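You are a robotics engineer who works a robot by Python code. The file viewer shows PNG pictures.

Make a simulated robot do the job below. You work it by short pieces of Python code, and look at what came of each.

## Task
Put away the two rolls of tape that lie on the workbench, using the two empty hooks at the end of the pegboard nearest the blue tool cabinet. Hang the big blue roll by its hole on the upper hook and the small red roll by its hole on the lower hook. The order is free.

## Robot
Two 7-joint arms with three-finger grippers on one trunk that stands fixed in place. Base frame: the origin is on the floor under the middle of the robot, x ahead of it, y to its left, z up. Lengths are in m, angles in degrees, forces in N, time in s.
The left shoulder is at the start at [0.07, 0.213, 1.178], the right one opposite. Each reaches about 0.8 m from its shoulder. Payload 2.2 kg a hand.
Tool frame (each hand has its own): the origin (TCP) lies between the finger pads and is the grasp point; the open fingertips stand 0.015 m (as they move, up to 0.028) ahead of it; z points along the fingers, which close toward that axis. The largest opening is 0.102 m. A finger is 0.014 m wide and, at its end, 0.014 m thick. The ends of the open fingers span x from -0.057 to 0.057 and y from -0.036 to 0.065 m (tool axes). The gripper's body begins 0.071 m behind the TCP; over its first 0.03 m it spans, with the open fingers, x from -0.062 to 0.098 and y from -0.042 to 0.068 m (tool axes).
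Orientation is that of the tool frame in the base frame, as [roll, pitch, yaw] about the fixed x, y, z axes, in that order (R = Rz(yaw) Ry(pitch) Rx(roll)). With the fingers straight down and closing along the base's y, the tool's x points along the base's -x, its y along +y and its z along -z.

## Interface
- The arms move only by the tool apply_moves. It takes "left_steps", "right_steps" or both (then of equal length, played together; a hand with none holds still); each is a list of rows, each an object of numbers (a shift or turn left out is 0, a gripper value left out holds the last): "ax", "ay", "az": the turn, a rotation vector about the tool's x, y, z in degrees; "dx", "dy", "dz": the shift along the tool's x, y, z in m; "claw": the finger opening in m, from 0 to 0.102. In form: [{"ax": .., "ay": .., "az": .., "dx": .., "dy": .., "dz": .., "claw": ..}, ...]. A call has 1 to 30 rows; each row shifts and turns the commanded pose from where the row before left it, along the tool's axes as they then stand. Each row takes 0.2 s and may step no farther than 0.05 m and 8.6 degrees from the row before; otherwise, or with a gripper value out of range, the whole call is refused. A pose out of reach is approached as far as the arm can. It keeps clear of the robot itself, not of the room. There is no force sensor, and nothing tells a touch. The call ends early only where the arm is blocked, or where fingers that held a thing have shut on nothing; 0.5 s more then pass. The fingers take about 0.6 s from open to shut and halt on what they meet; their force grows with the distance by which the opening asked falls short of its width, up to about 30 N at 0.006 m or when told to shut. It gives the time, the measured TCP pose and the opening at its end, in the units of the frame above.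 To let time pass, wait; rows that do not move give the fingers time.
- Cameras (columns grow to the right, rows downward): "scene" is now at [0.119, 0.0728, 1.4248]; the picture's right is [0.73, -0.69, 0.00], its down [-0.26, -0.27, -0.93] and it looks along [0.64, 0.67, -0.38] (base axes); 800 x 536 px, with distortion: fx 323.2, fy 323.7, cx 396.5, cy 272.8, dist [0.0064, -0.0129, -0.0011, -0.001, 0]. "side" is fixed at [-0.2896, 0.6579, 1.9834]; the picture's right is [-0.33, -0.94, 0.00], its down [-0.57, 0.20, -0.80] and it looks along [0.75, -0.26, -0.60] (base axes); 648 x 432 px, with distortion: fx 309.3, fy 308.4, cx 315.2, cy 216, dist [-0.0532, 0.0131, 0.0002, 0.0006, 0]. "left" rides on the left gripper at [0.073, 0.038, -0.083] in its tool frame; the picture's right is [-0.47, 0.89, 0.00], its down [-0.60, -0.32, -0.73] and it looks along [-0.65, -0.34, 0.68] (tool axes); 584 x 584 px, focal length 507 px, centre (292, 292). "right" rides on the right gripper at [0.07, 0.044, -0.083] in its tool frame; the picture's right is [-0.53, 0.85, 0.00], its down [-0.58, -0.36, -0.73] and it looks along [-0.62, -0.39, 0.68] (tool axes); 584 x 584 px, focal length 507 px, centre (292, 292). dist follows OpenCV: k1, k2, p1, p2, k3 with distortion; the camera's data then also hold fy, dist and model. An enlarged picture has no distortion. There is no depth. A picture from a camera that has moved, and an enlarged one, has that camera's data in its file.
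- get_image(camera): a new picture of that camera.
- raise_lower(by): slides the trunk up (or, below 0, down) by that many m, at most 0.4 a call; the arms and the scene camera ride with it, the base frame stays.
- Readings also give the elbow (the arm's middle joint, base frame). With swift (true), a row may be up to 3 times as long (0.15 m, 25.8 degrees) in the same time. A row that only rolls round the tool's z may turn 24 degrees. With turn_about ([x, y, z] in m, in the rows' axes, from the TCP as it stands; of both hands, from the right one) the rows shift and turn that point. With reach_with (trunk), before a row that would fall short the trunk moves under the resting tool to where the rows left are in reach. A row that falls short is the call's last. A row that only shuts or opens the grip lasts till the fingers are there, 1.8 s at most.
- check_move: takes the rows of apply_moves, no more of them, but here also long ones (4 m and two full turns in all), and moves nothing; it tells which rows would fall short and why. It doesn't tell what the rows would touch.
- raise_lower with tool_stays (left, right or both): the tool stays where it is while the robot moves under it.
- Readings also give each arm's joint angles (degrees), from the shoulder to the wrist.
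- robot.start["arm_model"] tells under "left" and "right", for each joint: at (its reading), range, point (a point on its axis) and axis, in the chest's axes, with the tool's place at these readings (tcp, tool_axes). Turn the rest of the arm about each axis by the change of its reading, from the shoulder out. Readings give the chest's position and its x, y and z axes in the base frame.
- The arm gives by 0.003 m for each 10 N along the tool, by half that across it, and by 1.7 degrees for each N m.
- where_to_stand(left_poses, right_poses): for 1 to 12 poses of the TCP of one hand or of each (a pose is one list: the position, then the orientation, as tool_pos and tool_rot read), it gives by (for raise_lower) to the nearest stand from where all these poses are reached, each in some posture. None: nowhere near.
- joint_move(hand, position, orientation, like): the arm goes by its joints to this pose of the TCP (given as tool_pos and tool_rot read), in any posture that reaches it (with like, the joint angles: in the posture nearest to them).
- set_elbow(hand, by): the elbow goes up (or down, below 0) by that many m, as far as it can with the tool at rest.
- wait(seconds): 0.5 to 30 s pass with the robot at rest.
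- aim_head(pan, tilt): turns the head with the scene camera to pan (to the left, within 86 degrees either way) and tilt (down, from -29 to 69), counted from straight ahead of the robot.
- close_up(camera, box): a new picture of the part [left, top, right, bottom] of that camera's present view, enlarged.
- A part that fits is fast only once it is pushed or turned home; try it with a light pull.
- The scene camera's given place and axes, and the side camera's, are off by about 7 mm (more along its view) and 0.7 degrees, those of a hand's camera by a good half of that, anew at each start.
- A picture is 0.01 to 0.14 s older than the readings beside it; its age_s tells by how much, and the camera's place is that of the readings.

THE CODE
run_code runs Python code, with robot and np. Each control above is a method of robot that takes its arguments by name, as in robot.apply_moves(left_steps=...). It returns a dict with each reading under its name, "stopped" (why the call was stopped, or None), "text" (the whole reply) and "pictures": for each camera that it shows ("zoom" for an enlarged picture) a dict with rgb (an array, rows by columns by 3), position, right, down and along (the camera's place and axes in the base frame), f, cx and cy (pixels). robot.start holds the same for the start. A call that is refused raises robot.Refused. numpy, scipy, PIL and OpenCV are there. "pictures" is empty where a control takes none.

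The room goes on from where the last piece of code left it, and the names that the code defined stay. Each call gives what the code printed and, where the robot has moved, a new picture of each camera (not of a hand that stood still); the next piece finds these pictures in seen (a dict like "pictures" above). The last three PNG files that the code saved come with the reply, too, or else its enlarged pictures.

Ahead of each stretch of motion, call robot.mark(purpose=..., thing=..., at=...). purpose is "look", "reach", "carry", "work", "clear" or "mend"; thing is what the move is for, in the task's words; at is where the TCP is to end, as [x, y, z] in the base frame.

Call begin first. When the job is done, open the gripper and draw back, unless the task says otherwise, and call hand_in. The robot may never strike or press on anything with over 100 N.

Request:
begin()

```text
The code runs in /workdir/runs/start0.
time: 0.0
left_tool_pos: [0.3073, 0.2133, 1.3597]
left_tool_rot: [-180.0, 0.1, 179.9]
left_width: 0.1
left_joint angles: [-8.1, 144.7, 53.8, 86.6, -30.0, 115.2, -136.6]
left_elbow: [0.126, 0.3717, 1.4326]
right_tool_pos: [0.4925, -0.1052, 1.2622]
right_tool_rot: [-179.9, -0.1, -180.0]
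right_width: 0.0995
right_joint angles: [124.5, 17.5, -88.8, 61.1, -65.0, 115.2, -130.3]
right_elbow: [0.3136, -0.2726, 1.3474]
trunk travel left (down, up): [-0.716, 0.224]
chest position: [0.0001, -0.0001, 1.1786]
chest axes: [[1.0, 0.0, 0.0], [0.0, 1.0, 0.0], [0.0, 0.0, 1.0]]
head pan, tilt: [46.5, 22.1]
at 0 s; pictures: scene, right, left, side
```

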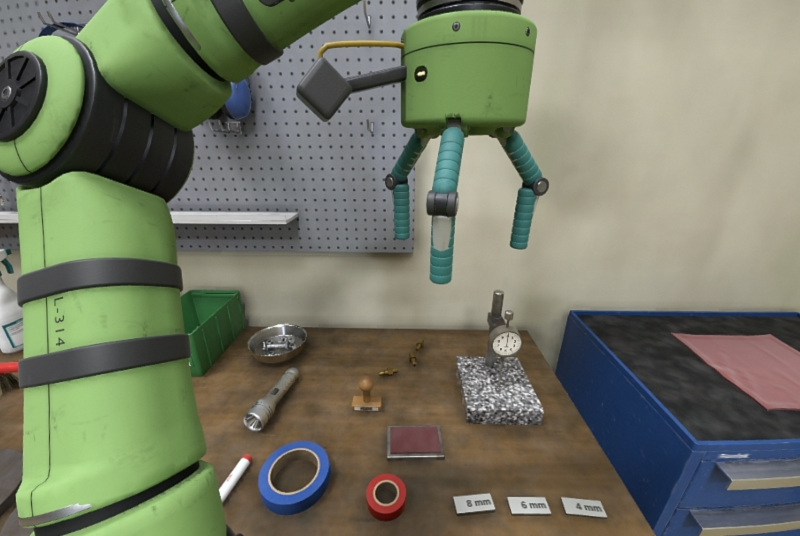

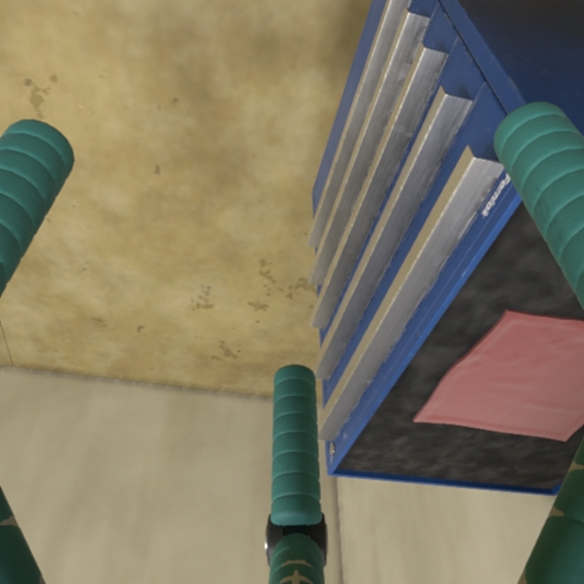

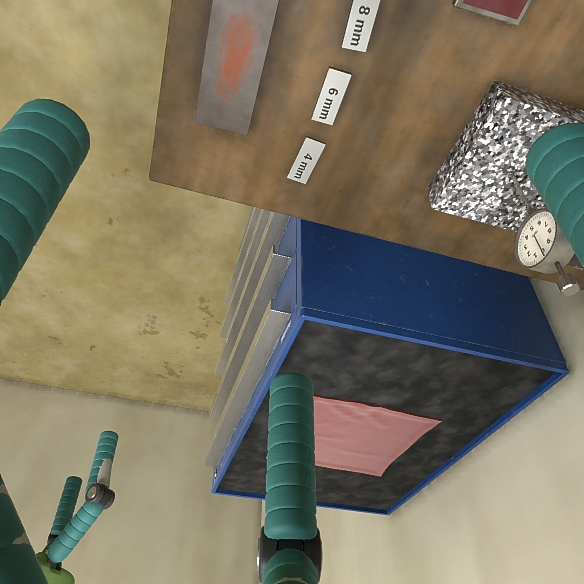

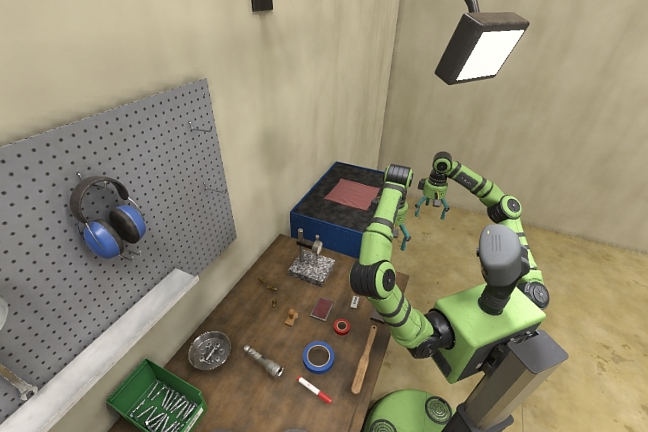

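```python
import pprint
s=robot.start
print(s.keys())
pprint.pprint(s['arm_model'])
for k,p in s['pictures'].items():
    print(k,{a:b for a,b in p.items() if a!='rgb'})
from PIL import Image
r=robot.close_up(camera='side',box=[160,90,268,218]); z=r['pictures']['zoom']; print({a:b for a,b in z.items() if a!='rgb'}, z['rgb'].shape)
zs1=z
r=robot.close_up(camera='scene',box=[310,0,430,150]); zs2=r['pictures']['zoom']
r=robot.close_up(camera='scene',box=[240,410,440,536]); zs3=r['pictures']['zoom']
```

```text
dict_keys(['stopped', 'text', 'time', 'left_tool_pos', 'left_tool_rot', 'left_width', 'left_joint angles', 'left_elbow', 'right_tool_pos', 'right_tool_rot', 'right_width', 'right_joint angles', 'right_elbow', 'trunk travel left (down, up)', 'chest position', 'chest axes', 'head pan, tilt', 'pictures', 'arm_model'])
{'left': {'at': [-8.11, 144.66, 53.8, 86.57, -30.0, 115.16, -136.56],
          'axis': [[0.0, -1.0, 0.0],
                   [0.99, 0.0, -0.1411],
                   [-0.1151, -0.5784, -0.8076],
                   [0.7507, 0.4818, -0.4521],
                   [-0.6563, 0.6225, -0.4264],
                   [0.6881, 0.7256, 0.0002],
                   [-0.0012, 0.0008, 1.0]],
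          'point': [[0.07, 0.1462, 0.0],
                    [0.07, 0.2133, 0.0],
                    [0.0804, 0.2656, 0.0731],
                    [0.1234, 0.3688, 0.2544],
                    [0.1841, 0.3311, 0.3149],
                    [0.3083, 0.2132, 0.3957],
                    [0.3084, 0.2132, 0.3407]],
          'range': [[-66.0, 170.0],
                    [-23.0, 147.0],
                    [-147.0, 147.0],
                    [2.0, 144.0],
                    [-164.0, 164.0],
                    [-115.0, 115.0],
                    [-172.0, 172.0]],
          'slides': [False, False, False, False, False, False, False],
          'tcp': [0.3086, 0.2131, 0.1822],
          'tool_axes': [[-1.0, 0.0006, -0.0012],
                        [0.0006, 1.0, -0.0008],
                        [0.0012, -0.0008, -1.0]]},
 'right': {'at': [124.49, 17.46, -88.76, 61.09, -65.02, 115.16, -130.35],
           'axis': [[0.0, -1.0, 0.0],
                    [0.5663, 0.0, -0.8242],
                    [0.7862, -0.3, 0.5402],
                    [-0.5715, -0.0207, 0.8203],
                    [0.5858, 0.6898, 0.4255],
                    [-0.7622, 0.6473, 0.0],
                    [0.0002, 0.0002, -1.0]],
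           'point': [[0.07, -0.1462, 0.0],
                     [0.07, -0.2133, 0.0],
                     [0.1412, -0.2404, 0.0489],
                     [0.3139, -0.2764, 0.1683],
                     [0.3826, -0.2357, 0.2172],
                     [0.4935, -0.1051, 0.2978],
                     [0.4935, -0.1051, 0.2428]],
           'range': [[-66.0, 170.0],
                     [-23.0, 147.0],
                     [-147.0, 147.0],
                     [2.0, 144.0],
                     [-164.0, 164.0],
                     [-115.0, 115.0],
                     [-172.0, 172.0]],
           'slides': [False, False, False, False, False, False, False],
           'tcp': [0.4935, -0.1051, 0.0843],
           'tool_axes': [[-1.0, -0.0002, -0.0002],
                         [-0.0002, 1.0, 0.0002],
                         [0.0002, 0.0002, -1.0]]}}
scene {'position': array([0.119 , 0.0728, 1.4248]), 'right': array([ 0.7257, -0.688 ,  0.    ]), 'down': array([-0.2585, -0.2727, -0.9267]), 'along': array([ 0.6376,  0.6725, -0.3757]), 'f': 323.2, 'cx': 396.5, 'cy': 272.8, 'fy': 323.7, 'dist': array([ 0.0064, -0.0129, -0.0011, -0.001 ,  0.    ]), 'model': 'radial', 'age_s': 0.016}
right {'position': array([ 0.4236, -0.0606,  1.3455]), 'right': array([ 5.336e-01,  8.457e-01, -8.000e-04]), 'down': array([ 0.5761, -0.3628,  0.7324]), 'along': array([ 0.6192, -0.3913, -0.6808]), 'f': 506.8, 'cx': 292.0, 'cy': 292.0, 'age_s': 0.046}
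left {'position': array([0.2353, 0.2518, 1.4429]), 'right': array([0.4651, 0.8853, 0.0011]), 'down': array([ 0.6028, -0.3176,  0.7319]), 'along': array([ 0.6483, -0.3398, -0.6814]), 'f': 506.8, 'cx': 292.0, 'cy': 292.0, 'age_s': 0.042}
side {'position': array([-0.2896,  0.6579,  1.9834]), 'right': array([-0.33 , -0.944,  0.   ]), 'down': array([-0.5696,  0.1992, -0.7974]), 'along': array([ 0.7527, -0.2632, -0.6035]), 'f': 309.3, 'cx': 315.2, 'cy': 216.0, 'fy': 308.4, 'dist': array([-0.0532,  0.0131,  0.0002,  0.0006,  0.    ]), 'model': 'radial', 'age_s': 0.094}
{'position': array([-0.2896,  0.6579,  1.9834]), 'right': array([-0.33 , -0.944,  0.   ]), 'down': array([-0.5696,  0.1992, -0.7974]), 'along': array([ 0.7527, -0.2632, -0.6035]), 'f': 1028.8, 'cx': 666.4, 'cy': 429.5, 'age_s': 0.094} (436, 648, 3)
at 0 s; pictures: 002_zoom.png, 003_zoom.png, 004_zoom.png
```

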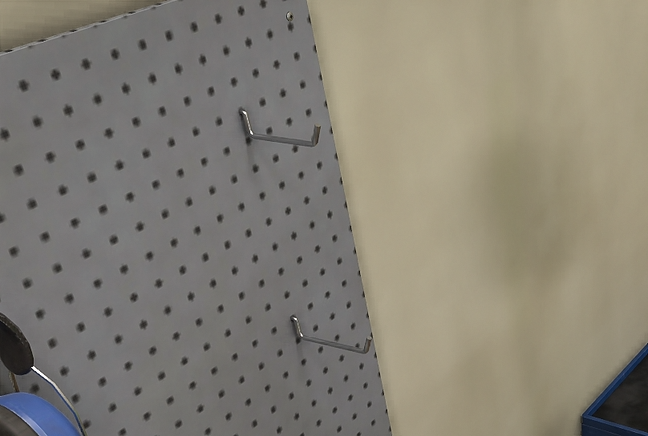

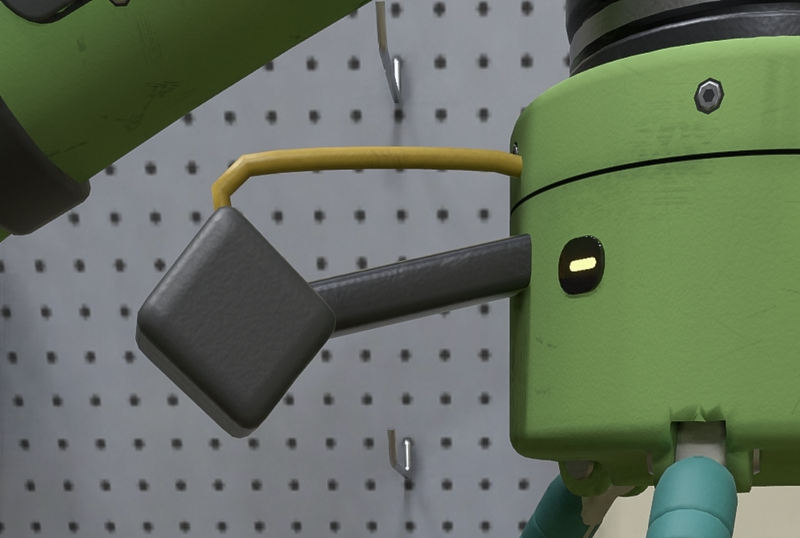

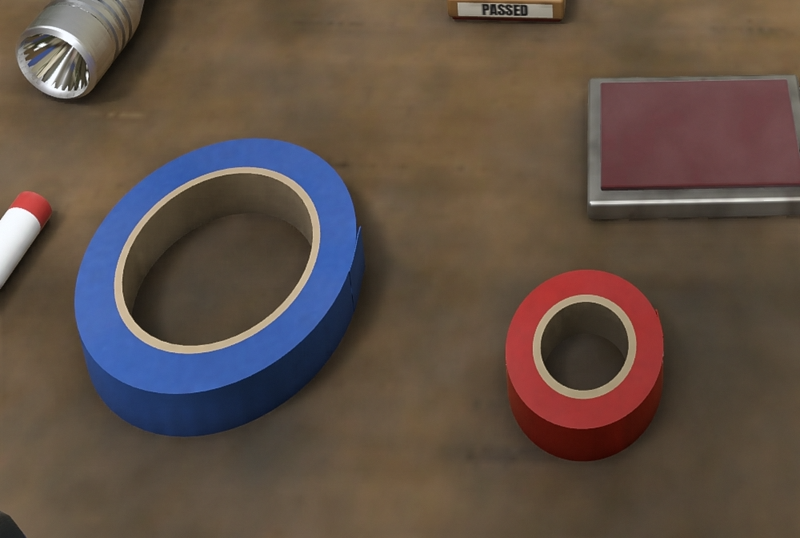

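```python
import cv2
from scipy.spatial.transform import Rotation as Rot
from scipy.optimize import least_squares
np.set_printoptions(precision=4,suppress=True,linewidth=160)
def ray(c,u,v):
    fy=c.get('fy',c['f'])
    if c.get('dist') is not None:
        K=np.array([[c['f'],0,c['cx']],[0,fy,c['cy']],[0,0,1.]])
        x,y=cv2.undistortPoints(np.array([[[u,v]]],float),K,np.array(c['dist'],float))[0,0]
    else:
        x,y=(u-c['cx'])/c['f'],(v-c['cy'])/fy
    d=np.array(c['along'])+x*np.array(c['right'])+y*np.array(c['down'])
    return np.array(c['position']),d/np.linalg.norm(d)
def proj(c,P):
    P=np.atleast_2d(P)-np.array(c['position'])
    X=np.stack([P@c['right'],P@c['down'],P@c['along']],1)
    x=X[:,0]/X[:,2];y=X[:,1]/X[:,2]
    if c.get('dist') is not None:
        k1,k2,p1,p2,k3=c['dist'];r2=x*x+y*y;g=1+k1*r2+k2*r2**2+k3*r2**3
        x,y=x*g+2*p1*x*y+p2*(r2+2*x*x),y*g+p1*(r2+2*y*y)+2*p2*x*y
    return np.stack([c['f']*x+c['cx'],c.get('fy',c['f'])*y+c['cy']],1)
def tri(*obs):
    A=np.zeros((3,3));b=np.zeros(3);R=[]
    for c,u,v in obs:
        o,d=ray(c,u,v);M=np.eye(3)-np.outer(d,d);A+=M;b+=M@o;R.append((o,M))
    P=np.linalg.solve(A,b)
    return P,[round(float(np.linalg.norm(M@(P-o))),4) for o,M in R]
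def onz(c,u,v,z):
    o,d=ray(c,u,v);return o+d*(z-o[2])/d[2]
def cu(cam,box,name=None):
    z=robot.close_up(camera=cam,box=box)['pictures']['zoom']
    if name: Image.fromarray(z['rgb']).save(name)
    return z
P0=s['pictures']
zd1=cu('side',[285,300,375,385],'a.png')
zd2=cu('side',[175,105,229,141],'b.png')
zd3=cu('side',[190,170,244,206],'c.png')
for z in (zd1,zd2,zd3,zs2,zs3): print(z['f'],z['cx'],z['cy'],z['rgb'].shape)
```

```text
1537.6 249.3 -420.4 (436, 648, 3)
3583.6 1654.7 1313.5 (436, 648, 3)
3634.5 1487.0 551.3 (436, 648, 3)
1158.8 494.1 976.1 (538, 800, 3)
1286.3 625.2 -530.6 (538, 800, 3)
at 0 s; pictures: a.png, b.png, c.png
```

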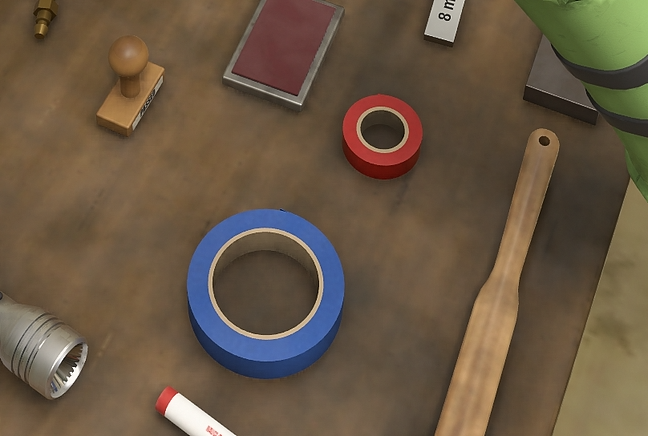

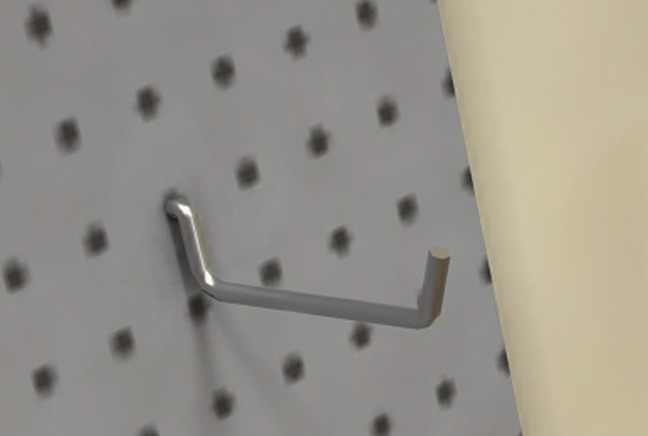

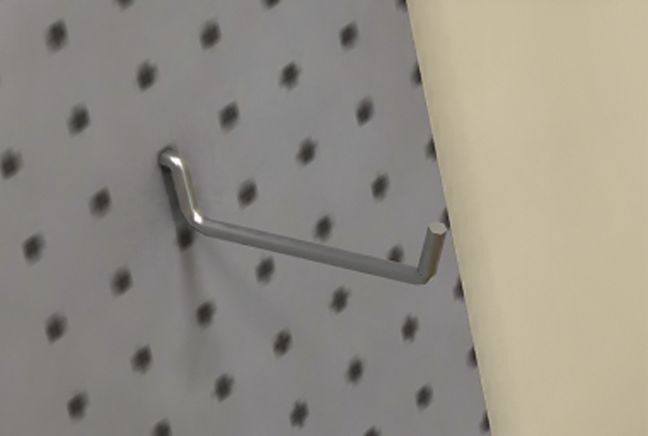

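```python
ze1=cu('scene',[335,0,401,44],'a.png')
ze2=cu('scene',[338,106,404,150],'b.png')
ze3=cu('scene',[380,400,640,536],'c.png')
for z in (ze1,ze2,ze3): print(z['f'],z['cx'],z['cy'],z['rgb'].shape)
print('blue',tri((zs3,217,261),(zd1,265.5,283)))
print('red',tri((zs3,584.5,347),(zd1,382.5,129.5)))
```

```text
3921.0 743.0 3302.2 (538, 800, 3)
3921.0 707.6 2018.5 (538, 800, 3)
978.0 49.7 -328.4 (538, 800, 3)
blue (array([0.2497, 0.4582, 0.9192]), [0.002, 0.002])
red (array([0.3383, 0.3289, 0.9152]), [0.0021, 0.0021])
at 0 s; pictures: a.png, b.png, c.png
```

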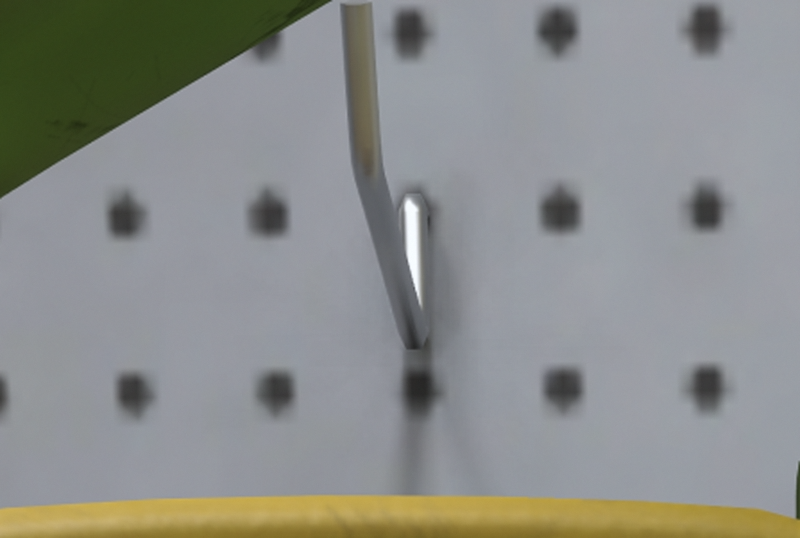

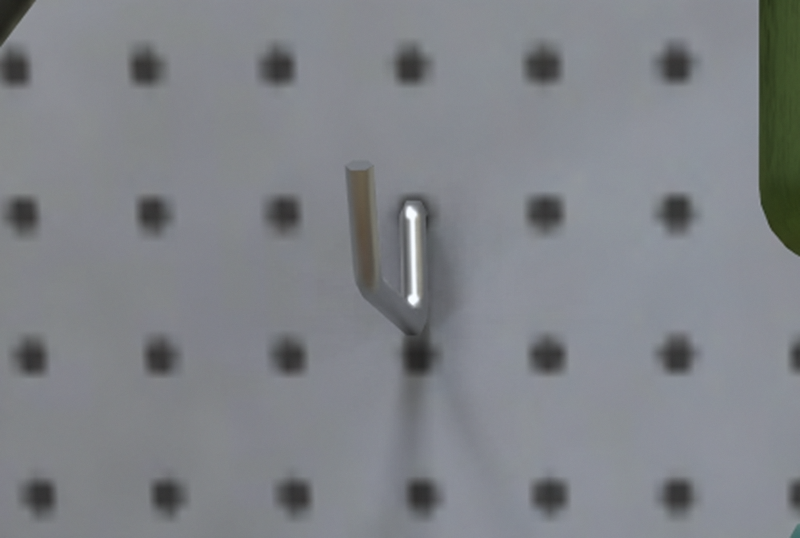

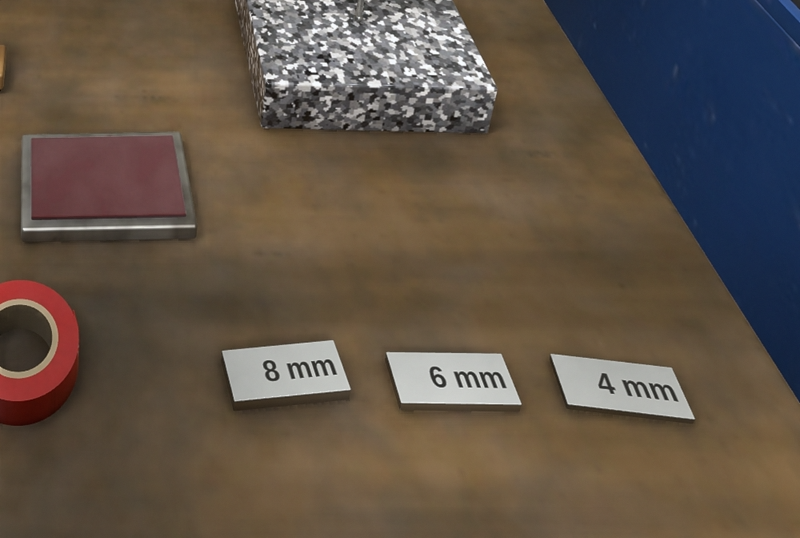

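```python
H={}
H['u_root']=tri((ze1,414,207),(zd2,173,205))
H['u_bend']=tri((ze1,415,338),(zd2,212,289))
H['u_knee']=tri((ze1,368,175),(zd2,428,319))
H['u_tip']=tri((ze1,356,3),(zd2,439,254))
H['l_root']=tri((ze2,414,212),(zd3,166,158))
H['l_bend']=tri((ze2,414,322),(zd3,198,225))
H['l_knee']=tri((ze2,367,287),(zd3,425,276))
H['l_tip']=tri((ze2,359,166),(zd3,436,229))
for k in H: print(k,H[k])
zl1=cu('left',[230,0,430,200],'a.png')
zl2=cu('left',[400,0,584,184],'b.png')
zd4=cu('side',[290,240,410,330],'c.png')
```

```text
u_root (array([0.6508, 0.7162, 1.6677]), [0.0008, 0.0008])
u_bend (array([0.6467, 0.7118, 1.6473]), [0.0008, 0.0008])
u_knee (array([0.5981, 0.6628, 1.6506]), [0.0015, 0.0015])
u_tip (array([0.5914, 0.6568, 1.669 ]), [0.0009, 0.0009])
l_root (array([0.6507, 0.7164, 1.4633]), [0.0004, 0.0004])
l_bend (array([0.6463, 0.7122, 1.4435]), [0.0006, 0.0006])
l_knee (array([0.5899, 0.6556, 1.4479]), [0.0002, 0.0002])
l_tip (array([0.5839, 0.65  , 1.466 ]), [0.0005, 0.0005])
at 0 s; pictures: a.png, b.png, c.png
```

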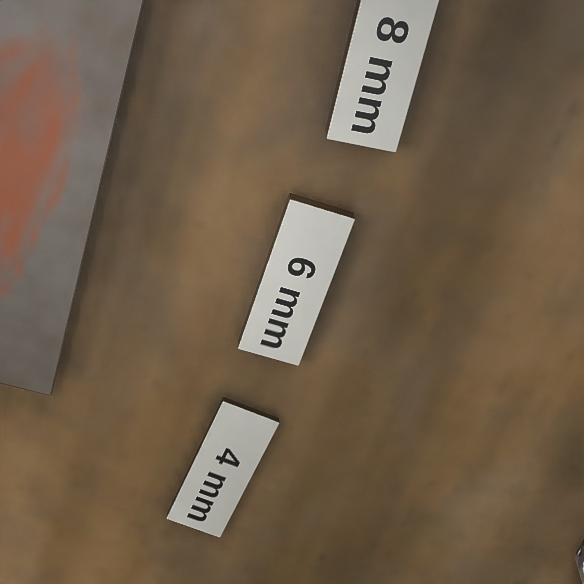

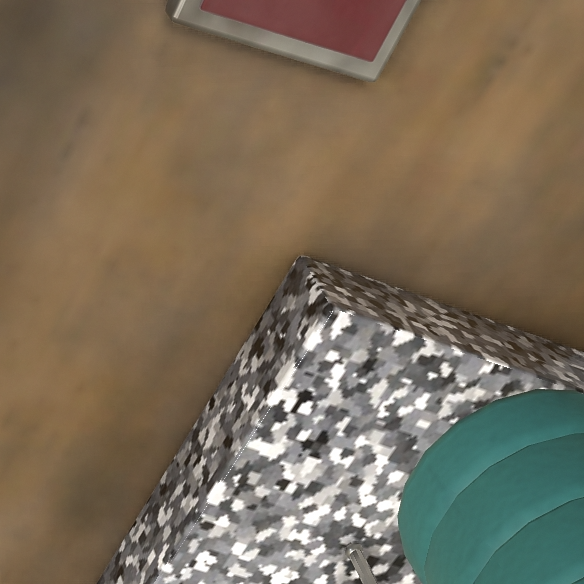

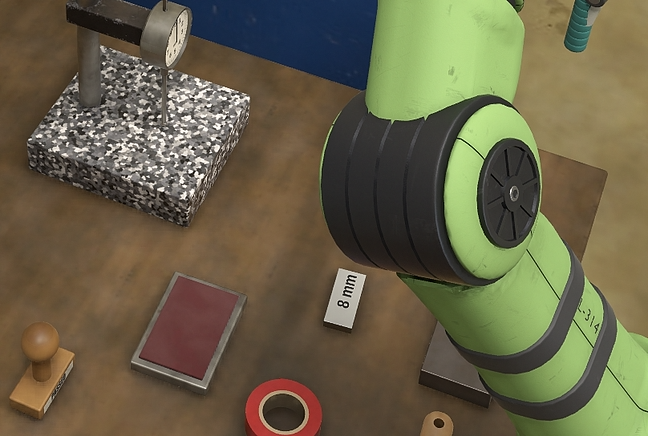

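```python
feat={
'8TL':[('scene',ze3,222,350),('side',zd4,323,321)],
'8BL':[('scene',ze3,234,401),('side',zd4,352,328)],
'8TR':[('scene',ze3,334,340),('side',zd4,339,268),('left',zl1,396,152)],
'8BR':[('scene',ze3,351,391),('side',zd4,366,275),('left',zl1,327,139)],
'6TL':[('scene',ze3,386,352),('left',zl1,354,218)],
'6TR':[('scene',ze3,501,353),('left',zl1,298,365)],
'6BR':[('scene',ze3,521,404),('left',zl1,238,349)],
'6BL':[('scene',ze3,401,403),('left',zl1,290,199)],
'4TL':[('scene',ze3,550,354),('left',zl1,279,422)],
'4TR':[('scene',ze3,672,367),('left',zl1,220,537)],
'4BR':[('scene',ze3,694,419),('left',zl1,167,519)],
'4BL':[('scene',ze3,567,404),('left',zl1,224,401)],
'gran':[('scene',ze3,263,128),('left',zl2,300,257),('side',zd4,188,226)],
'padRF':[('scene',ze3,172,135),('left',zl2,372,61),('side',zd4,180,276)],
'padRN':[('scene',ze3,186,215),('left',zl2,202,9),('side',zd4,239,296)],
'padLN':[('scene',ze3,32,218),('side',zd4,202,378)],
'padLF':[('scene',ze3,32,138),('side',zd4,139,356)],
'corner':[('left',P0['left'],149,179),('side',zd4,608,171)],
'blue':[('scene',zs3,217.5,259),('side',zd1,265.5,283)],
'red':[('scene',zs3,584.5,347),('side',zd1,382.5,129.5)],
'u_root':[('scene',ze1,414,207),('side',zd2,173,205)],
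'u_bend':[('scene',ze1,415,338),('side',zd2,212,289)],
'u_knee':[('scene',ze1,368,170),('side',zd2,428,319)],
'u_tip':[('scene',ze1,356,3),('side',zd2,439,254)],
'l_root':[('scene',ze2,414,212),('side',zd3,166,158)],
'l_bend':[('scene',ze2,414,322),('side',zd3,198,225)],
'l_knee':[('scene',ze2,367,287),('side',zd3,425,276)],
'l_tip':[('scene',ze2,359,166),('side',zd3,436,229)],
}
def adj(c,p):
    # p: shift (cam axes) , rotvec (cam axes)
    M=np.stack([c['right'],c['down'],c['along']],1)
    U,_,Vt=np.linalg.svd(M);M=U@Vt
    M2=M@Rot.from_rotvec(p[3:]).as_matrix()
    d=dict(c);d['position']=np.array(c['position'])+M@p[:3];d['right'],d['down'],d['along']=M2.T
    return d
cams=['scene','side','left']
sig={'scene':np.array([.004,.004,.006]+[np.radians(.45)]*3),'side':np.array([.004,.004,.006]+[np.radians(.45)]*3),'left':np.array([.0023,.0023,.0035]+[np.radians(.26)]*3)}
def BA(feat,extra=None):
    names=list(feat)
    X0=np.array([tri(*[(c,u,v) for _,c,u,v in feat[n]])[0] for n in names])
    def f(x):
        cp={k:x[6*i:6*i+6] for i,k in enumerate(cams)};X=dict(zip(names,x[18:].reshape(-1,3)))
        r=[cp[k]/sig[k] for k in cams]
        for n in names:
            for k,c,u,v in feat[n]:
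                r.append((proj(adj(c,cp[k]),X[n])[0]-[u,v])/max(1.0,c['f']/1200))
        if extra: r.append(np.array(extra(X,cp)))
        return np.concatenate(r)
    o=least_squares(f,np.r_[np.zeros(18),X0.ravel()],loss='soft_l1',x_scale=0.01)
    x=o.x
    return {k:x[6*i:6*i+6] for i,k in enumerate(cams)},dict(zip(names,x[18:].reshape(-1,3))),o
def ex(X,cp):
    d=X['u_root']-X['l_root']
    return [d[0]/.0005,d[1]/.0005,(d[2]-.2032)/.001]
CP,X,o=BA(feat,ex)
print(o.cost,len(o.fun)); 
for k in CP: print(k,CP[k][:3],np.degrees(CP[k][3:]))
for k in X: print(k,X[k])
```

```text
5.906237915448279 143
scene [-0.0014 -0.0021 -0.0073] [ 0.2406 -0.2642  0.0066]
side [-0.001  -0.0003 -0.0004] [0.1626 0.1773 0.0439]
left [-0.     -0.0003  0.0033] [ 0.0276 -0.0014 -0.0793]
8TL [0.4114 0.2567 0.9137]
8BL [0.3949 0.2368 0.9153]
8TR [0.4571 0.2195 0.9149]
8BR [0.4422 0.2001 0.9138]
6TL [0.4714 0.1977 0.9149]
6TR [0.5137 0.1566 0.9155]
6BR [0.4971 0.1391 0.9148]
6BL [0.4551 0.1802 0.9138]
4TL [0.5339 0.1394 0.9129]
4TR [0.5718 0.0941 0.9133]
4BR [0.5531 0.0786 0.913 ]
4BL [0.5158 0.1239 0.9119]
gran [0.5513 0.3295 0.9081]
padRF [0.4925 0.359  0.9216]
padRN [0.4558 0.3175 0.9191]
padLN [0.3882 0.3776 0.9199]
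padLF [0.4266 0.4201 0.9199]
corner [ 0.473  -0.0694  0.9194]
blue [0.2454 0.4565 0.9293]
red [0.3338 0.3279 0.9245]
u_root [0.6411 0.7127 1.6747]
u_bend [0.6369 0.7084 1.6543]
u_knee [0.5889 0.6599 1.6577]
u_tip [0.5825 0.654  1.6758]
l_root [0.6411 0.7128 1.4716]
l_bend [0.6371 0.7088 1.452 ]
l_knee [0.5815 0.6531 1.4558]
l_tip [0.5758 0.6475 1.474 ]
at 0 s; pictures: none, as the robot has not moved
```

```python
def circ(C,r,n=(0,0,1),N=120):
    n=np.array(n,float);n/=np.linalg.norm(n)
    a=np.cross(n,[1,0.3,0.1]);a/=np.linalg.norm(a);b=np.cross(n,a)
    t=np.linspace(0,2*np.pi,N,endpoint=False)
    return np.array(C)+r*(np.outer(np.cos(t),a)+np.outer(np.sin(t),b))
def mask(c,col):
    h=cv2.cvtColor(cv2.GaussianBlur(c['rgb'],(3,3),0),cv2.COLOR_RGB2HSV).astype(int);r=c['rgb'].astype(int)
    if col=='blue': m=(h[...,0]>100)&(h[...,0]<125)&(h[...,1]>70)
    else: m=((h[...,0]<6)|(h[...,0]>172))&(h[...,1]>135)
    return m.astype(np.uint8)
def conts(c,col,uv):
    m=mask(c,col)
    cs,hi=cv2.findContours(m,cv2.RETR_CCOMP,cv2.CHAIN_APPROX_NONE)
    L=[k for k in cs if cv2.pointPolygonTest(k,(float(uv[0]),float(uv[1])),False)>0]
    L.sort(key=cv2.contourArea)
    return L[-1][:,0].astype(float),L[0][:,0].astype(float)
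def sd(poly,pts):
    h=cv2.convexHull(poly.astype(np.float32),returnPoints=False)[:,0];q=poly[h]
    e=np.roll(q,-1,0)-q;n=np.stack([e[:,1],-e[:,0]],1);n/=np.linalg.norm(n,axis=1)[:,None]+1e-12
    if ((q.mean(0)-q[0])@n[0])>0:n=-n
    return (pts@n.T-(q*n).sum(1)).max(1)
for col,views in (('blue',[('scene',zs3,(217,259)),('side',zd1,(265,283))]),('red',[('scene',zs3,(584,347)),('side',zd1,(382,129))])):
    D=[(adj(c,CP[k]),)+conts(c,col,uv) for k,c,uv in views]
    for c,o_,i_ in D:
        def f(x):
            C=np.r_[x[:2],X[col][2]]
            return np.r_[sd(proj(c,np.r_[circ(C,x[2]),circ(C-[0,0,x[4]],x[2])]),o_),sd(proj(c,circ(C,x[3])),i_)]
        o=least_squares(f,np.r_[X[col][:2],.05,.03,.025],loss='soft_l1',x_scale=.001)
        print(col,o.x,np.abs(o.fun).mean())
c=adj(zd1,CP['side'])
print('blue hole',np.linalg.norm(onz(c,213,283,.929)-onz(c,319,283,.929)),'red hole',np.linalg.norm(onz(c,360.5,129,.9245)-onz(c,404.5,129,.9245)))
c=adj(zs3,CP['scene'])
print(np.linalg.norm(onz(c,541,347,.9245)-onz(c,628.5,347,.9245)))
c=adj(zd1,CP['side'])
for n,uv in dict(marker=(167,400),spat1=(530,140),spat2=(478,295),spat3=(440,420),torch=(85,350),stamp=(130,135),pad=(300,110)).items(): print(n,onz(c,*uv,.915))
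```

```text
blue [0.247  0.4585 0.0558 0.0414 0.0245] 0.3907243528450125
blue [0.2465 0.4562 0.0554 0.0417 0.0244] 0.2936449878686011
red [ 0.3345  0.3289 -0.0307 -0.0207  0.0186] 0.6075127605038322
red [ 0.3344  0.3279 -0.0305 -0.021   0.0184] 0.5177017069898611
blue hole 0.0752216312869344 red hole 0.034194912154599626
0.034177019657906815
marker [0.1978 0.5445 0.915 ]
spat1 [0.2926 0.2201 0.915 ]
spat2 [0.1939 0.3136 0.915 ]
spat3 [0.1246 0.3759 0.915 ]
torch [0.2491 0.5883 0.915 ]
stamp [0.4003 0.5129 0.915 ]
pad [0.377  0.3796 0.915 ]
at 0 s; pictures: none, as the robot has not moved
```

```python
robot.mark(purpose='look',thing='headroom under the lamp, before raising the trunk',at=s['left_tool_pos'])
r=robot.aim_head(pan=12,tilt=-8);print(r['text'])
```

```text
time: 1.4
left_tool_pos: [0.3074, 0.2133, 1.3597]
left_tool_rot: [-179.9, 0.1, 179.9]
left_width: 0.1
left_joint angles: [-8.1, 144.7, 53.8, 86.6, -30.0, 115.2, -136.6]
left_elbow: [0.126, 0.3717, 1.4326]
right_tool_pos: [0.4926, -0.1051, 1.2622]
right_tool_rot: [-179.9, -0.1, -180.0]
right_width: 0.0995
right_joint angles: [124.5, 17.5, -88.8, 61.1, -65.0, 115.2, -130.4]
right_elbow: [0.3136, -0.2726, 1.3474]
trunk travel left (down, up): [-0.716, 0.224]
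chest position: [0.0001, -0.0001, 1.1786]
chest axes: [[1.0, 0.0, 0.0], [0.0, 1.0, 0.0], [0.0, 0.0, 1.0]]
head pan, tilt: [12.0, -7.9]
at 1 s; pictures: scene, side
```

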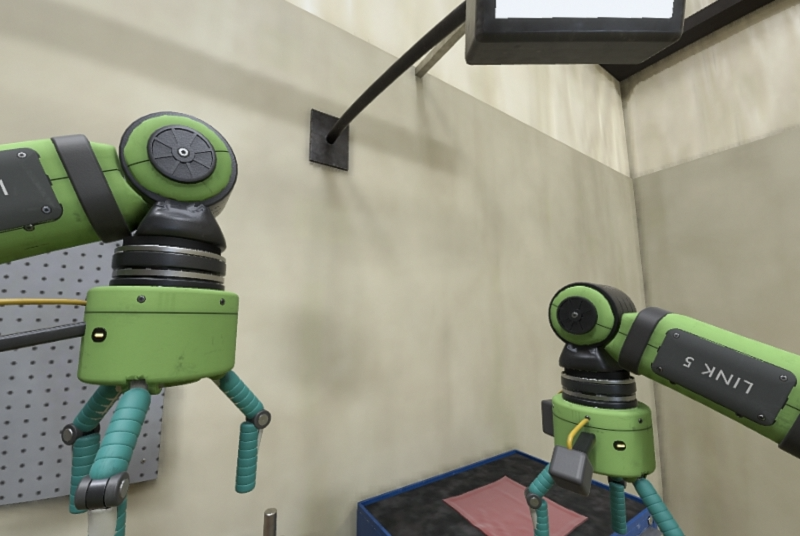

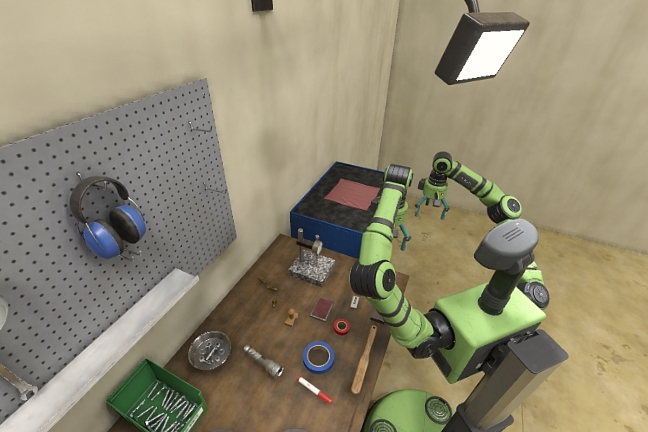

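```python
P1=dict(seen)
a=adj(P1['scene'],CP['scene']);b=adj(P1['side'],CP['side'])
print(P1['scene']['position'])
print('lamp panel BL',tri((a,495,18),(b,457,80)))
print('lamp panel BR',tri((a,671,17),(b,496,74)))
print('lamp back BL',tri((a,466,62),(b,435,72)))
print('plate',tri((a,309,161),(b,252,12)))
AM=s['arm_model']['left']
ax=np.array(AM['axis']);ax/=np.linalg.norm(ax,axis=1)[:,None];pt=np.array(AM['point']);q0=np.array(AM['at']);rng=np.array(AM['range'])
def fk(q,cz):
    R=np.eye(3);t=np.zeros(3);pts=[]
    for i in range(7):
        pts.append(R@pt[i]+t)
        Ri=Rot.from_rotvec(ax[i]*np.radians(q[i]-q0[i])).as_matrix()
        t=t+R@(pt[i]-Ri@pt[i]);R=R@Ri
    o=np.array([0,0,cz])
    return R@np.array(AM['tcp'])+t+o,R@np.array(AM['tool_axes']).T,np.array(pts)+o
def ik(p,R,cz,qs,w=0.002):
    mid=rng.mean(1);half=(rng[:,1]-rng[:,0])/2
    def f(q):
        a,b,_=fk(q,cz)
        return np.r_[(a-p)*10,Rot.from_matrix(b.T@R).as_rotvec()*3,w*np.radians(q-qs),0.01*((q-mid)/half)**4]
    o=least_squares(f,np.clip(qs,rng[:,0]+.1,rng[:,1]-.1),bounds=(rng[:,0],rng[:,1]))
    return o.x,np.linalg.norm(o.fun[:6])
nb=np.array([1,1,0])/2**.5;lb=np.array([-1,1,0])/2**.5;up=np.array([0,0,1.])
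def Rdown(yaw): return Rot.from_euler('z',yaw,degrees=True).as_matrix()@np.diag([-1.,1,-1])
def Rboard(roll,tilt=0):
    # roll 0: tool y up, tool x left
    R=np.stack([lb,up,nb],1)
    return Rot.from_rotvec(lb*np.radians(tilt)).as_matrix()@R@Rot.from_euler('z',roll,degrees=True).as_matrix()
for yaw in (-90,-45,0,45,90,135,180):
    q,e=ik(np.array([.25,.42,.935]),Rdown(yaw),1.1786,q0);print(yaw,q.round(0),round(e,4),fk(q,1.1786)[2][3])
for roll in (-135,-90,-45,0,45,90,135,180):
    q,e=ik(np.array([.60,.67,1.63]),Rboard(roll),1.39,np.array([40,60,0,40,0,0,-90.]));print(roll,q.round(0),round(e,4),fk(q,1.39)[2][3])
```

```text
[0.1418 0.0194 1.4768]
lamp panel BL (array([ 0.4353, -0.0178,  1.7789]), [0.0004, 0.0004])
lamp panel BR (array([ 0.4675, -0.1931,  1.7788]), [0.0008, 0.0008])
lamp back BL (array([0.499 , 0.0111, 1.7887]), [0.0003, 0.0003])
plate (array([0.9353, 0.4507, 1.9247]), [0.002, 0.002])
-90 [ -22.  147.  -48.  135. -164.   -5. -162.] 0.3838 [0.1798 0.3953 1.3944]
-45 [ -66.   81.   58.  144. -103.   95. -172.] 0.805 [0.0534 0.5148 1.1547]
0 [ -50.   61.   56.  135. -101.  104. -159.] 0.0001 [-0.0141  0.4895  1.0869]
45 [ -49.   61.   55.  135. -102.  105. -114.] 0.0001 [-0.0136  0.4886  1.0839]
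90 [ -49.   61.   55.  135. -102.  105.  -70.] 0.0001 [-0.0135  0.4885  1.0834]
135 [ -49.   61.   55.  135. -102.  105.  -25.] 0.0001 [-0.0135  0.4884  1.0833]
180 [ -66.  147.  147.  144.   -3.  115. -172.] 4.4633 [0.2991 0.3643 1.3069]
-135 [ 96.  22.  33.  54. -29. -49.  27.] 0.0 [0.3387 0.343  1.4424]
-90 [ 93.  28.  22.  54. -22. -51. -10.] 0.0 [0.3302 0.3631 1.4301]
-45 [ 91.  34.   9.  54. -14. -54. -47.] 0.0 [0.3167 0.3861 1.4222]
0 [ 91.  42.  -6.  54.  -4. -55. -82.] 0.0 [0.2967 0.4118 1.421 ]
45 [  97.   53.  -35.   54.   11.  -54. -112.] 0.0 [0.262 0.443 1.436]
90 [ 116.   60.  -78.   54.   27.  -50. -140.] 0.0 [0.2251 0.46   1.4727]
135 [ 136.   59. -116.   54.   39.  -44. -172.] 0.0001 [0.2039 0.4572 1.5098]
180 [ 126.   60.  -98.   54. -147.   47.  -43.] 0.0001 [0.2134 0.4603 1.4907]
at 1 s; pictures: none, as the robot has not moved
```

```python
from scipy.spatial.transform import Slerp
last=r
def pose(r=None):
    r=r or last
    return np.array(r['left_tool_pos']),Rot.from_euler('xyz',r['left_tool_rot'],degrees=True).as_matrix()
def torows(poses,start=None,claws=None):
    p,R=start or pose();rows=[]
    for i,(p2,R2) in enumerate(poses):
        d=R.T@(p2-p);a=Rot.from_matrix(R.T@R2).as_rotvec(degrees=True)
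        row=dict(dx=d[0],dy=d[1],dz=d[2],ax=a[0],ay=a[1],az=a[2])
        if claws is not None and claws[i] is not None: row['claw']=claws[i]
        rows.append({k:float(v) for k,v in row.items()});p,R=p2,R2
    return rows
def bez(pts,t):
    pts=[np.array(p,float) for p in pts]
    while len(pts)>1: pts=[a*(1-t)+b*t for a,b in zip(pts,pts[1:])]
    return pts[0]
def ease(u,a=.25):
    v=1/(1-a)
    return v*u*u/(2*a) if u<a else (1-v*(1-u)**2/(2*a) if u>1-a else v*(u-a/2))
def path(ctrl,R1,start=None,step=.042,ang=7.5,rw=(0,1),nmin=3):
    p0,R0=start or pose()
    T=np.linspace(0,1,300);B=np.array([bez([p0]+list(ctrl),t) for t in T]);L=np.r_[0,np.cumsum(np.linalg.norm(np.diff(B,axis=0),axis=1))]
    sl=Slerp([0,1],Rot.from_matrix([R0,R1]))
    for N in range(nmin,80):
        out=[]
        for i in range(1,N+1):
            e=ease(i/N);t=np.interp(e*L[-1],L,T)
            out.append((bez([p0]+list(ctrl),t),sl(np.clip((e-rw[0])/(rw[1]-rw[0]),0,1)).as_matrix()))
        rows=torows(out,(p0,R0))
        if max(np.linalg.norm([w['dx'],w['dy'],w['dz']]) for w in rows)<=step and max(np.linalg.norm([w['ax'],w['ay'],w['az']]) for w in rows)<=ang: return out
def show(r):
    print('stopped',r['stopped']);print({k:r[k] for k in ('time','left_tool_pos','left_tool_rot','left_width','left_joint angles','left_elbow','right_tool_pos','chest position') if k in r})
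def go(rows,**k):
    global last
    last=robot.apply_moves(left_steps=rows,**k);show(last);return last
Cb=np.array([.2465,.457,.929])
Rg=Rdown(30)
pg=Cb-Rg[:,1]*.0505;pg[2]=.99
pp=path([pg+[0,0,.12],pg],Rg)
rows=torows(pp,claws=[None]*(len(pp)//2)+[.07]*(len(pp)-len(pp)//2))
print(len(rows),pg)
print(robot.check_move(left_steps=rows+[dict(dz=.03),dict(dz=.03)])['text'])
q=q0.copy()
for p,R in pp:
    q,e=ik(p,R,1.1786,q,w=.02);print(q.round(0),round(e,4),fk(q,1.1786)[2][3])
```

```text
14 [0.2717 0.4133 0.99  ]
every row is in reach
[  -8.  143.   55.   88.  -31.  115. -135.] 0.0001 [0.1232 0.3759 1.4286]
[  -8.  140.   54.   92.  -32.  114. -134.] 0.0001 [0.1193 0.389  1.4204]
[  -6.  136.   51.   98.  -34.  112. -132.] 0.0001 [0.1112 0.4084 1.4067]
[  -3.  130.   46.  105.  -37.  109. -130.] 0.0 [0.1003 0.4318 1.3862]
[   1.  124.   41.  112.  -41.  108. -128.] 0.0001 [0.0896 0.4534 1.3622]
[   5.  118.   34.  117.  -46.  107. -126.] 0.0001 [0.0801 0.4729 1.3344]
[  11.  111.   25.  122.  -51.  107. -124.] 0.0001 [0.0726 0.4903 1.3011]
[  21.  103.   13.  126.  -58.  109. -122.] 0.0003 [0.0683 0.5052 1.2594]
[  37.  111.  -14.  128.  -61.   98. -128.] 0.0004 [0.0316 0.4978 1.2752]
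[  41.  115.  -28.  130.  -65.   89. -130.] 0.0002 [0.0134 0.4919 1.2832]
[  41.  117.  -37.  132.  -70.   82. -130.] 0.0001 [0.0078 0.49   1.285 ]
[  40.  117.  -43.  132.  -75.   77. -129.] 0.0001 [0.0096 0.4911 1.2831]
[  39.  116.  -46.  133.  -77.   74. -127.] 0.0001 [0.013  0.4929 1.2803]
[  39.  116.  -47.  133.  -78.   73. -127.] 0.0 [0.0145 0.4936 1.2789]
at 1 s; pictures: scene, side
```

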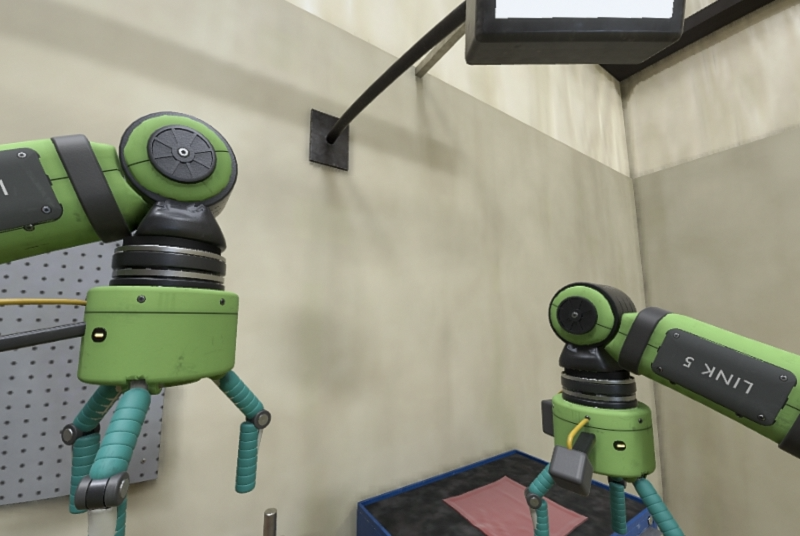

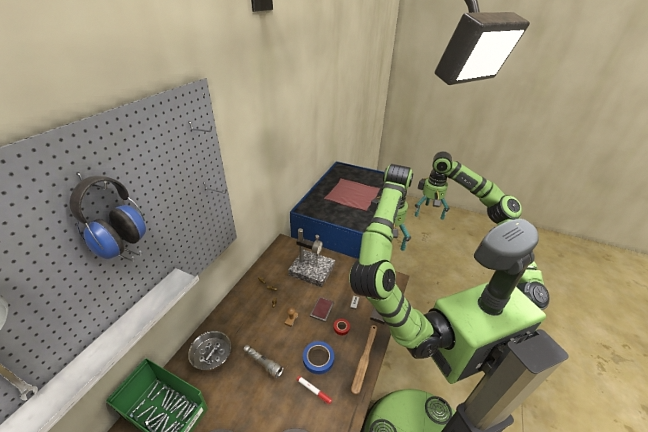

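```python
robot.mark(purpose='reach',thing='big blue roll of tape',at=[float(pg[0]),float(pg[1]),0.936])
last=robot.aim_head(pan=48,tilt=28)
go(rows);
```

```text
stopped None
{'time': 6.1, 'left_tool_pos': [0.2728, 0.4127, 0.9921], 'left_tool_rot': [179.8, -0.2, -149.8], 'left_width': 0.0683, 'left_joint angles': [39.8, 115.3, -46.8, 132.7, -78.2, 74.4, -126.3], 'left_elbow': [0.0153, 0.495, 1.276], 'right_tool_pos': [0.4927, -0.105, 1.2621], 'chest position': [0.0003, 0.0001, 1.1792]}
at 6 s; pictures: scene, left, side
```

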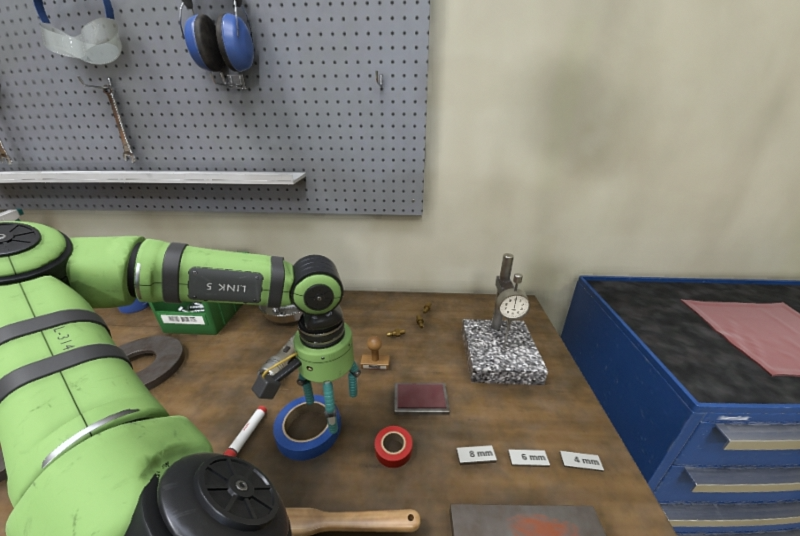

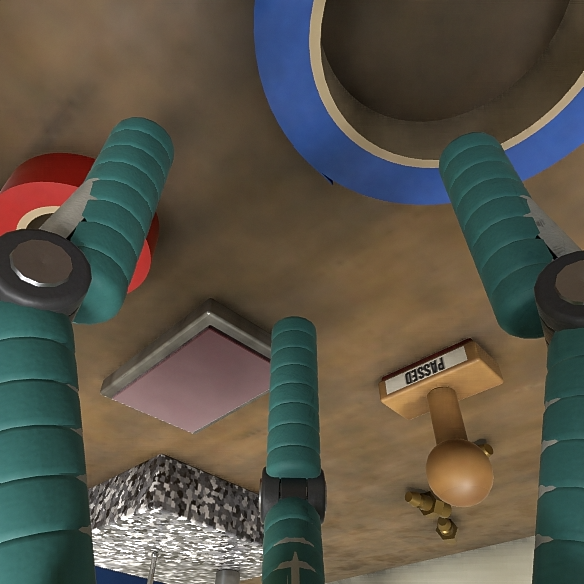

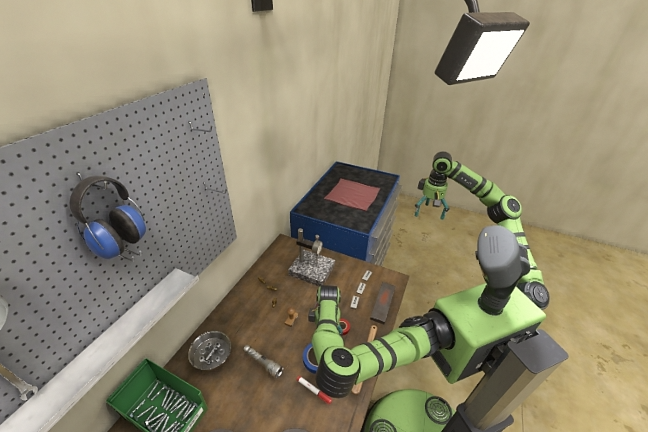

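```python
P2=dict(seen);pose2=pose()
zl3=cu('left',[80,270,300,490],'a.png')
zs4=cu('scene',[265,365,425,472],'b.png')
zs5=cu('scene',[80,270,220,390],'c.png')
print(P2['left']['position'],zl3['position'])
```

```text
[0.1894 0.4105 1.075 ] [0.1894 0.4105 1.075 ]
at 6 s; pictures: a.png, b.png, c.png
```

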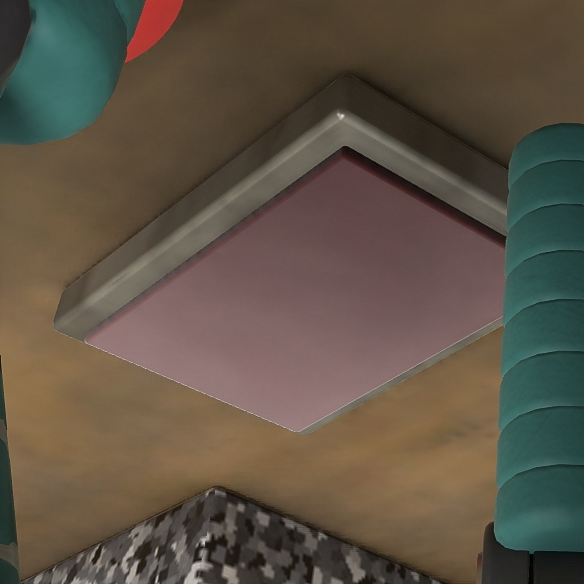

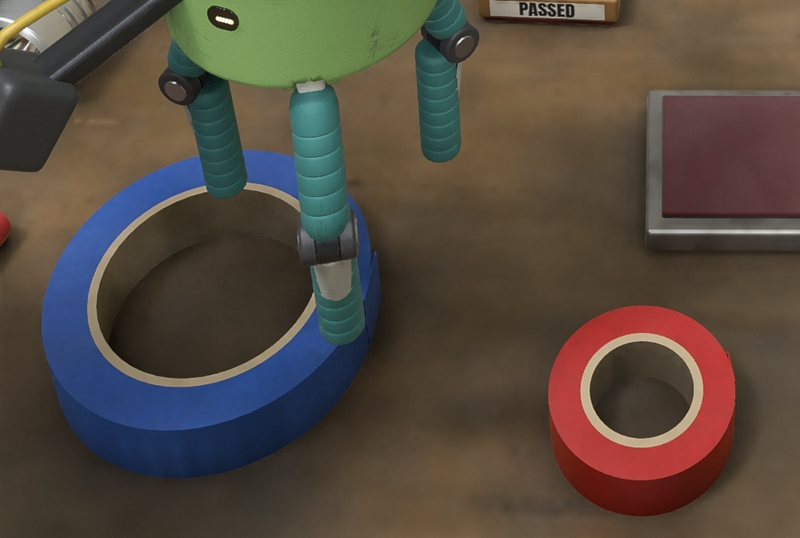

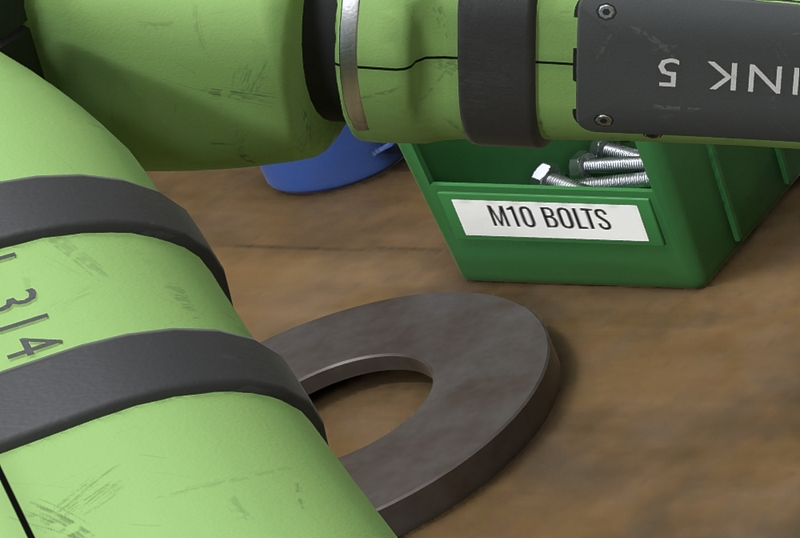

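```python
feat['padLN']+=[('left',zl3,346,155),('scene',zs4,663,214)]
feat['padLF']+=[('scene',zs4,663,97)]
feat['padRN']+=[('left',zl3,87,342)]
feat['padRF']+=[('left',zl3,299,432)]
feat['gran']+=[('left',zl3,215,487)]
feat['red']+=[('scene',zs4,642,390)]
CP,X,o=BA(feat,ex)
print(o.cost,len(o.fun)); 
for k in CP: print(k,CP[k][:3],np.degrees(CP[k][3:]))
for k in X: print(k,X[k])
from PIL import ImageDraw
def overlay(c,sets,name,scale=1):
    im=Image.fromarray(c['rgb']).resize((c['rgb'].shape[1]*scale,c['rgb'].shape[0]*scale));d=ImageDraw.Draw(im)
    for S in sets:
        for u,v in proj(c,S)*scale: d.ellipse([u-1,v-1,u+1,v+1],fill=(255,255,0))
    im.save(name)
def rollpts(C,ro,ri,h,n=(0,0,1)):
    n=np.array(n,float);return [circ(C,ro,n),circ(C,ri,n),circ(C-n*h,ro,n),circ(C-n*h,ri,n)]
def fingers(p,R,w,z):
    return [circ(p+R@np.array([(w/2+.007)*np.cos(a),(w/2+.007)*np.sin(a),z]),.007,R[:,2],24) for a in np.radians([90,210,330])]
S=rollpts(X['blue'],.0555,.038,.024)+rollpts(X['red'],.0305,.017,.019)+fingers(*pose2,.0683,.022)
overlay(adj(P2['left'],CP['left']),S,'a.png')
overlay(adj(zs4,CP['scene']),S,'b.png')
```

```text
9.829896726126952 157
scene [-0.0011 -0.0017 -0.0097] [ 0.0043 -0.2249  0.0141]
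side [-0.0015 -0.0002 -0.0033] [ 0.0738  0.2292 -0.0154]
left [-0.0016 -0.0003  0.0042] [ 0.112  -0.0268 -0.2709]
8TL [0.4114 0.2547 0.908 ]
8BL [0.3949 0.2347 0.9096]
8TR [0.4576 0.2171 0.9092]
8BR [0.4426 0.1975 0.9082]
6TL [0.4721 0.1951 0.9092]
6TR [0.515  0.1537 0.9094]
6BR [0.4983 0.136  0.9089]
6BL [0.4556 0.1774 0.9081]
4TL [0.5355 0.1363 0.9066]
4TR [0.5741 0.0905 0.9067]
4BR [0.5552 0.0748 0.9065]
4BL [0.5173 0.1206 0.9057]
gran [0.5522 0.3278 0.9018]
padRF [0.4936 0.3583 0.9148]
padRN [0.4554 0.3156 0.9145]
padLN [0.3883 0.3771 0.9137]
padLF [0.4263 0.4191 0.9142]
corner [ 0.476  -0.0763  0.9102]
blue [0.2438 0.4558 0.9246]
red [0.3331 0.3264 0.9194]
u_root [0.6429 0.7139 1.6728]
u_bend [0.6389 0.7096 1.6525]
u_knee [0.5905 0.6609 1.6561]
u_tip [0.5841 0.655  1.6743]
l_root [0.6429 0.7139 1.4691]
l_bend [0.6387 0.7098 1.4492]
l_knee [0.5828 0.6537 1.4533]
l_tip [0.577  0.6482 1.4717]
at 6 s; pictures: a.png, b.png
```

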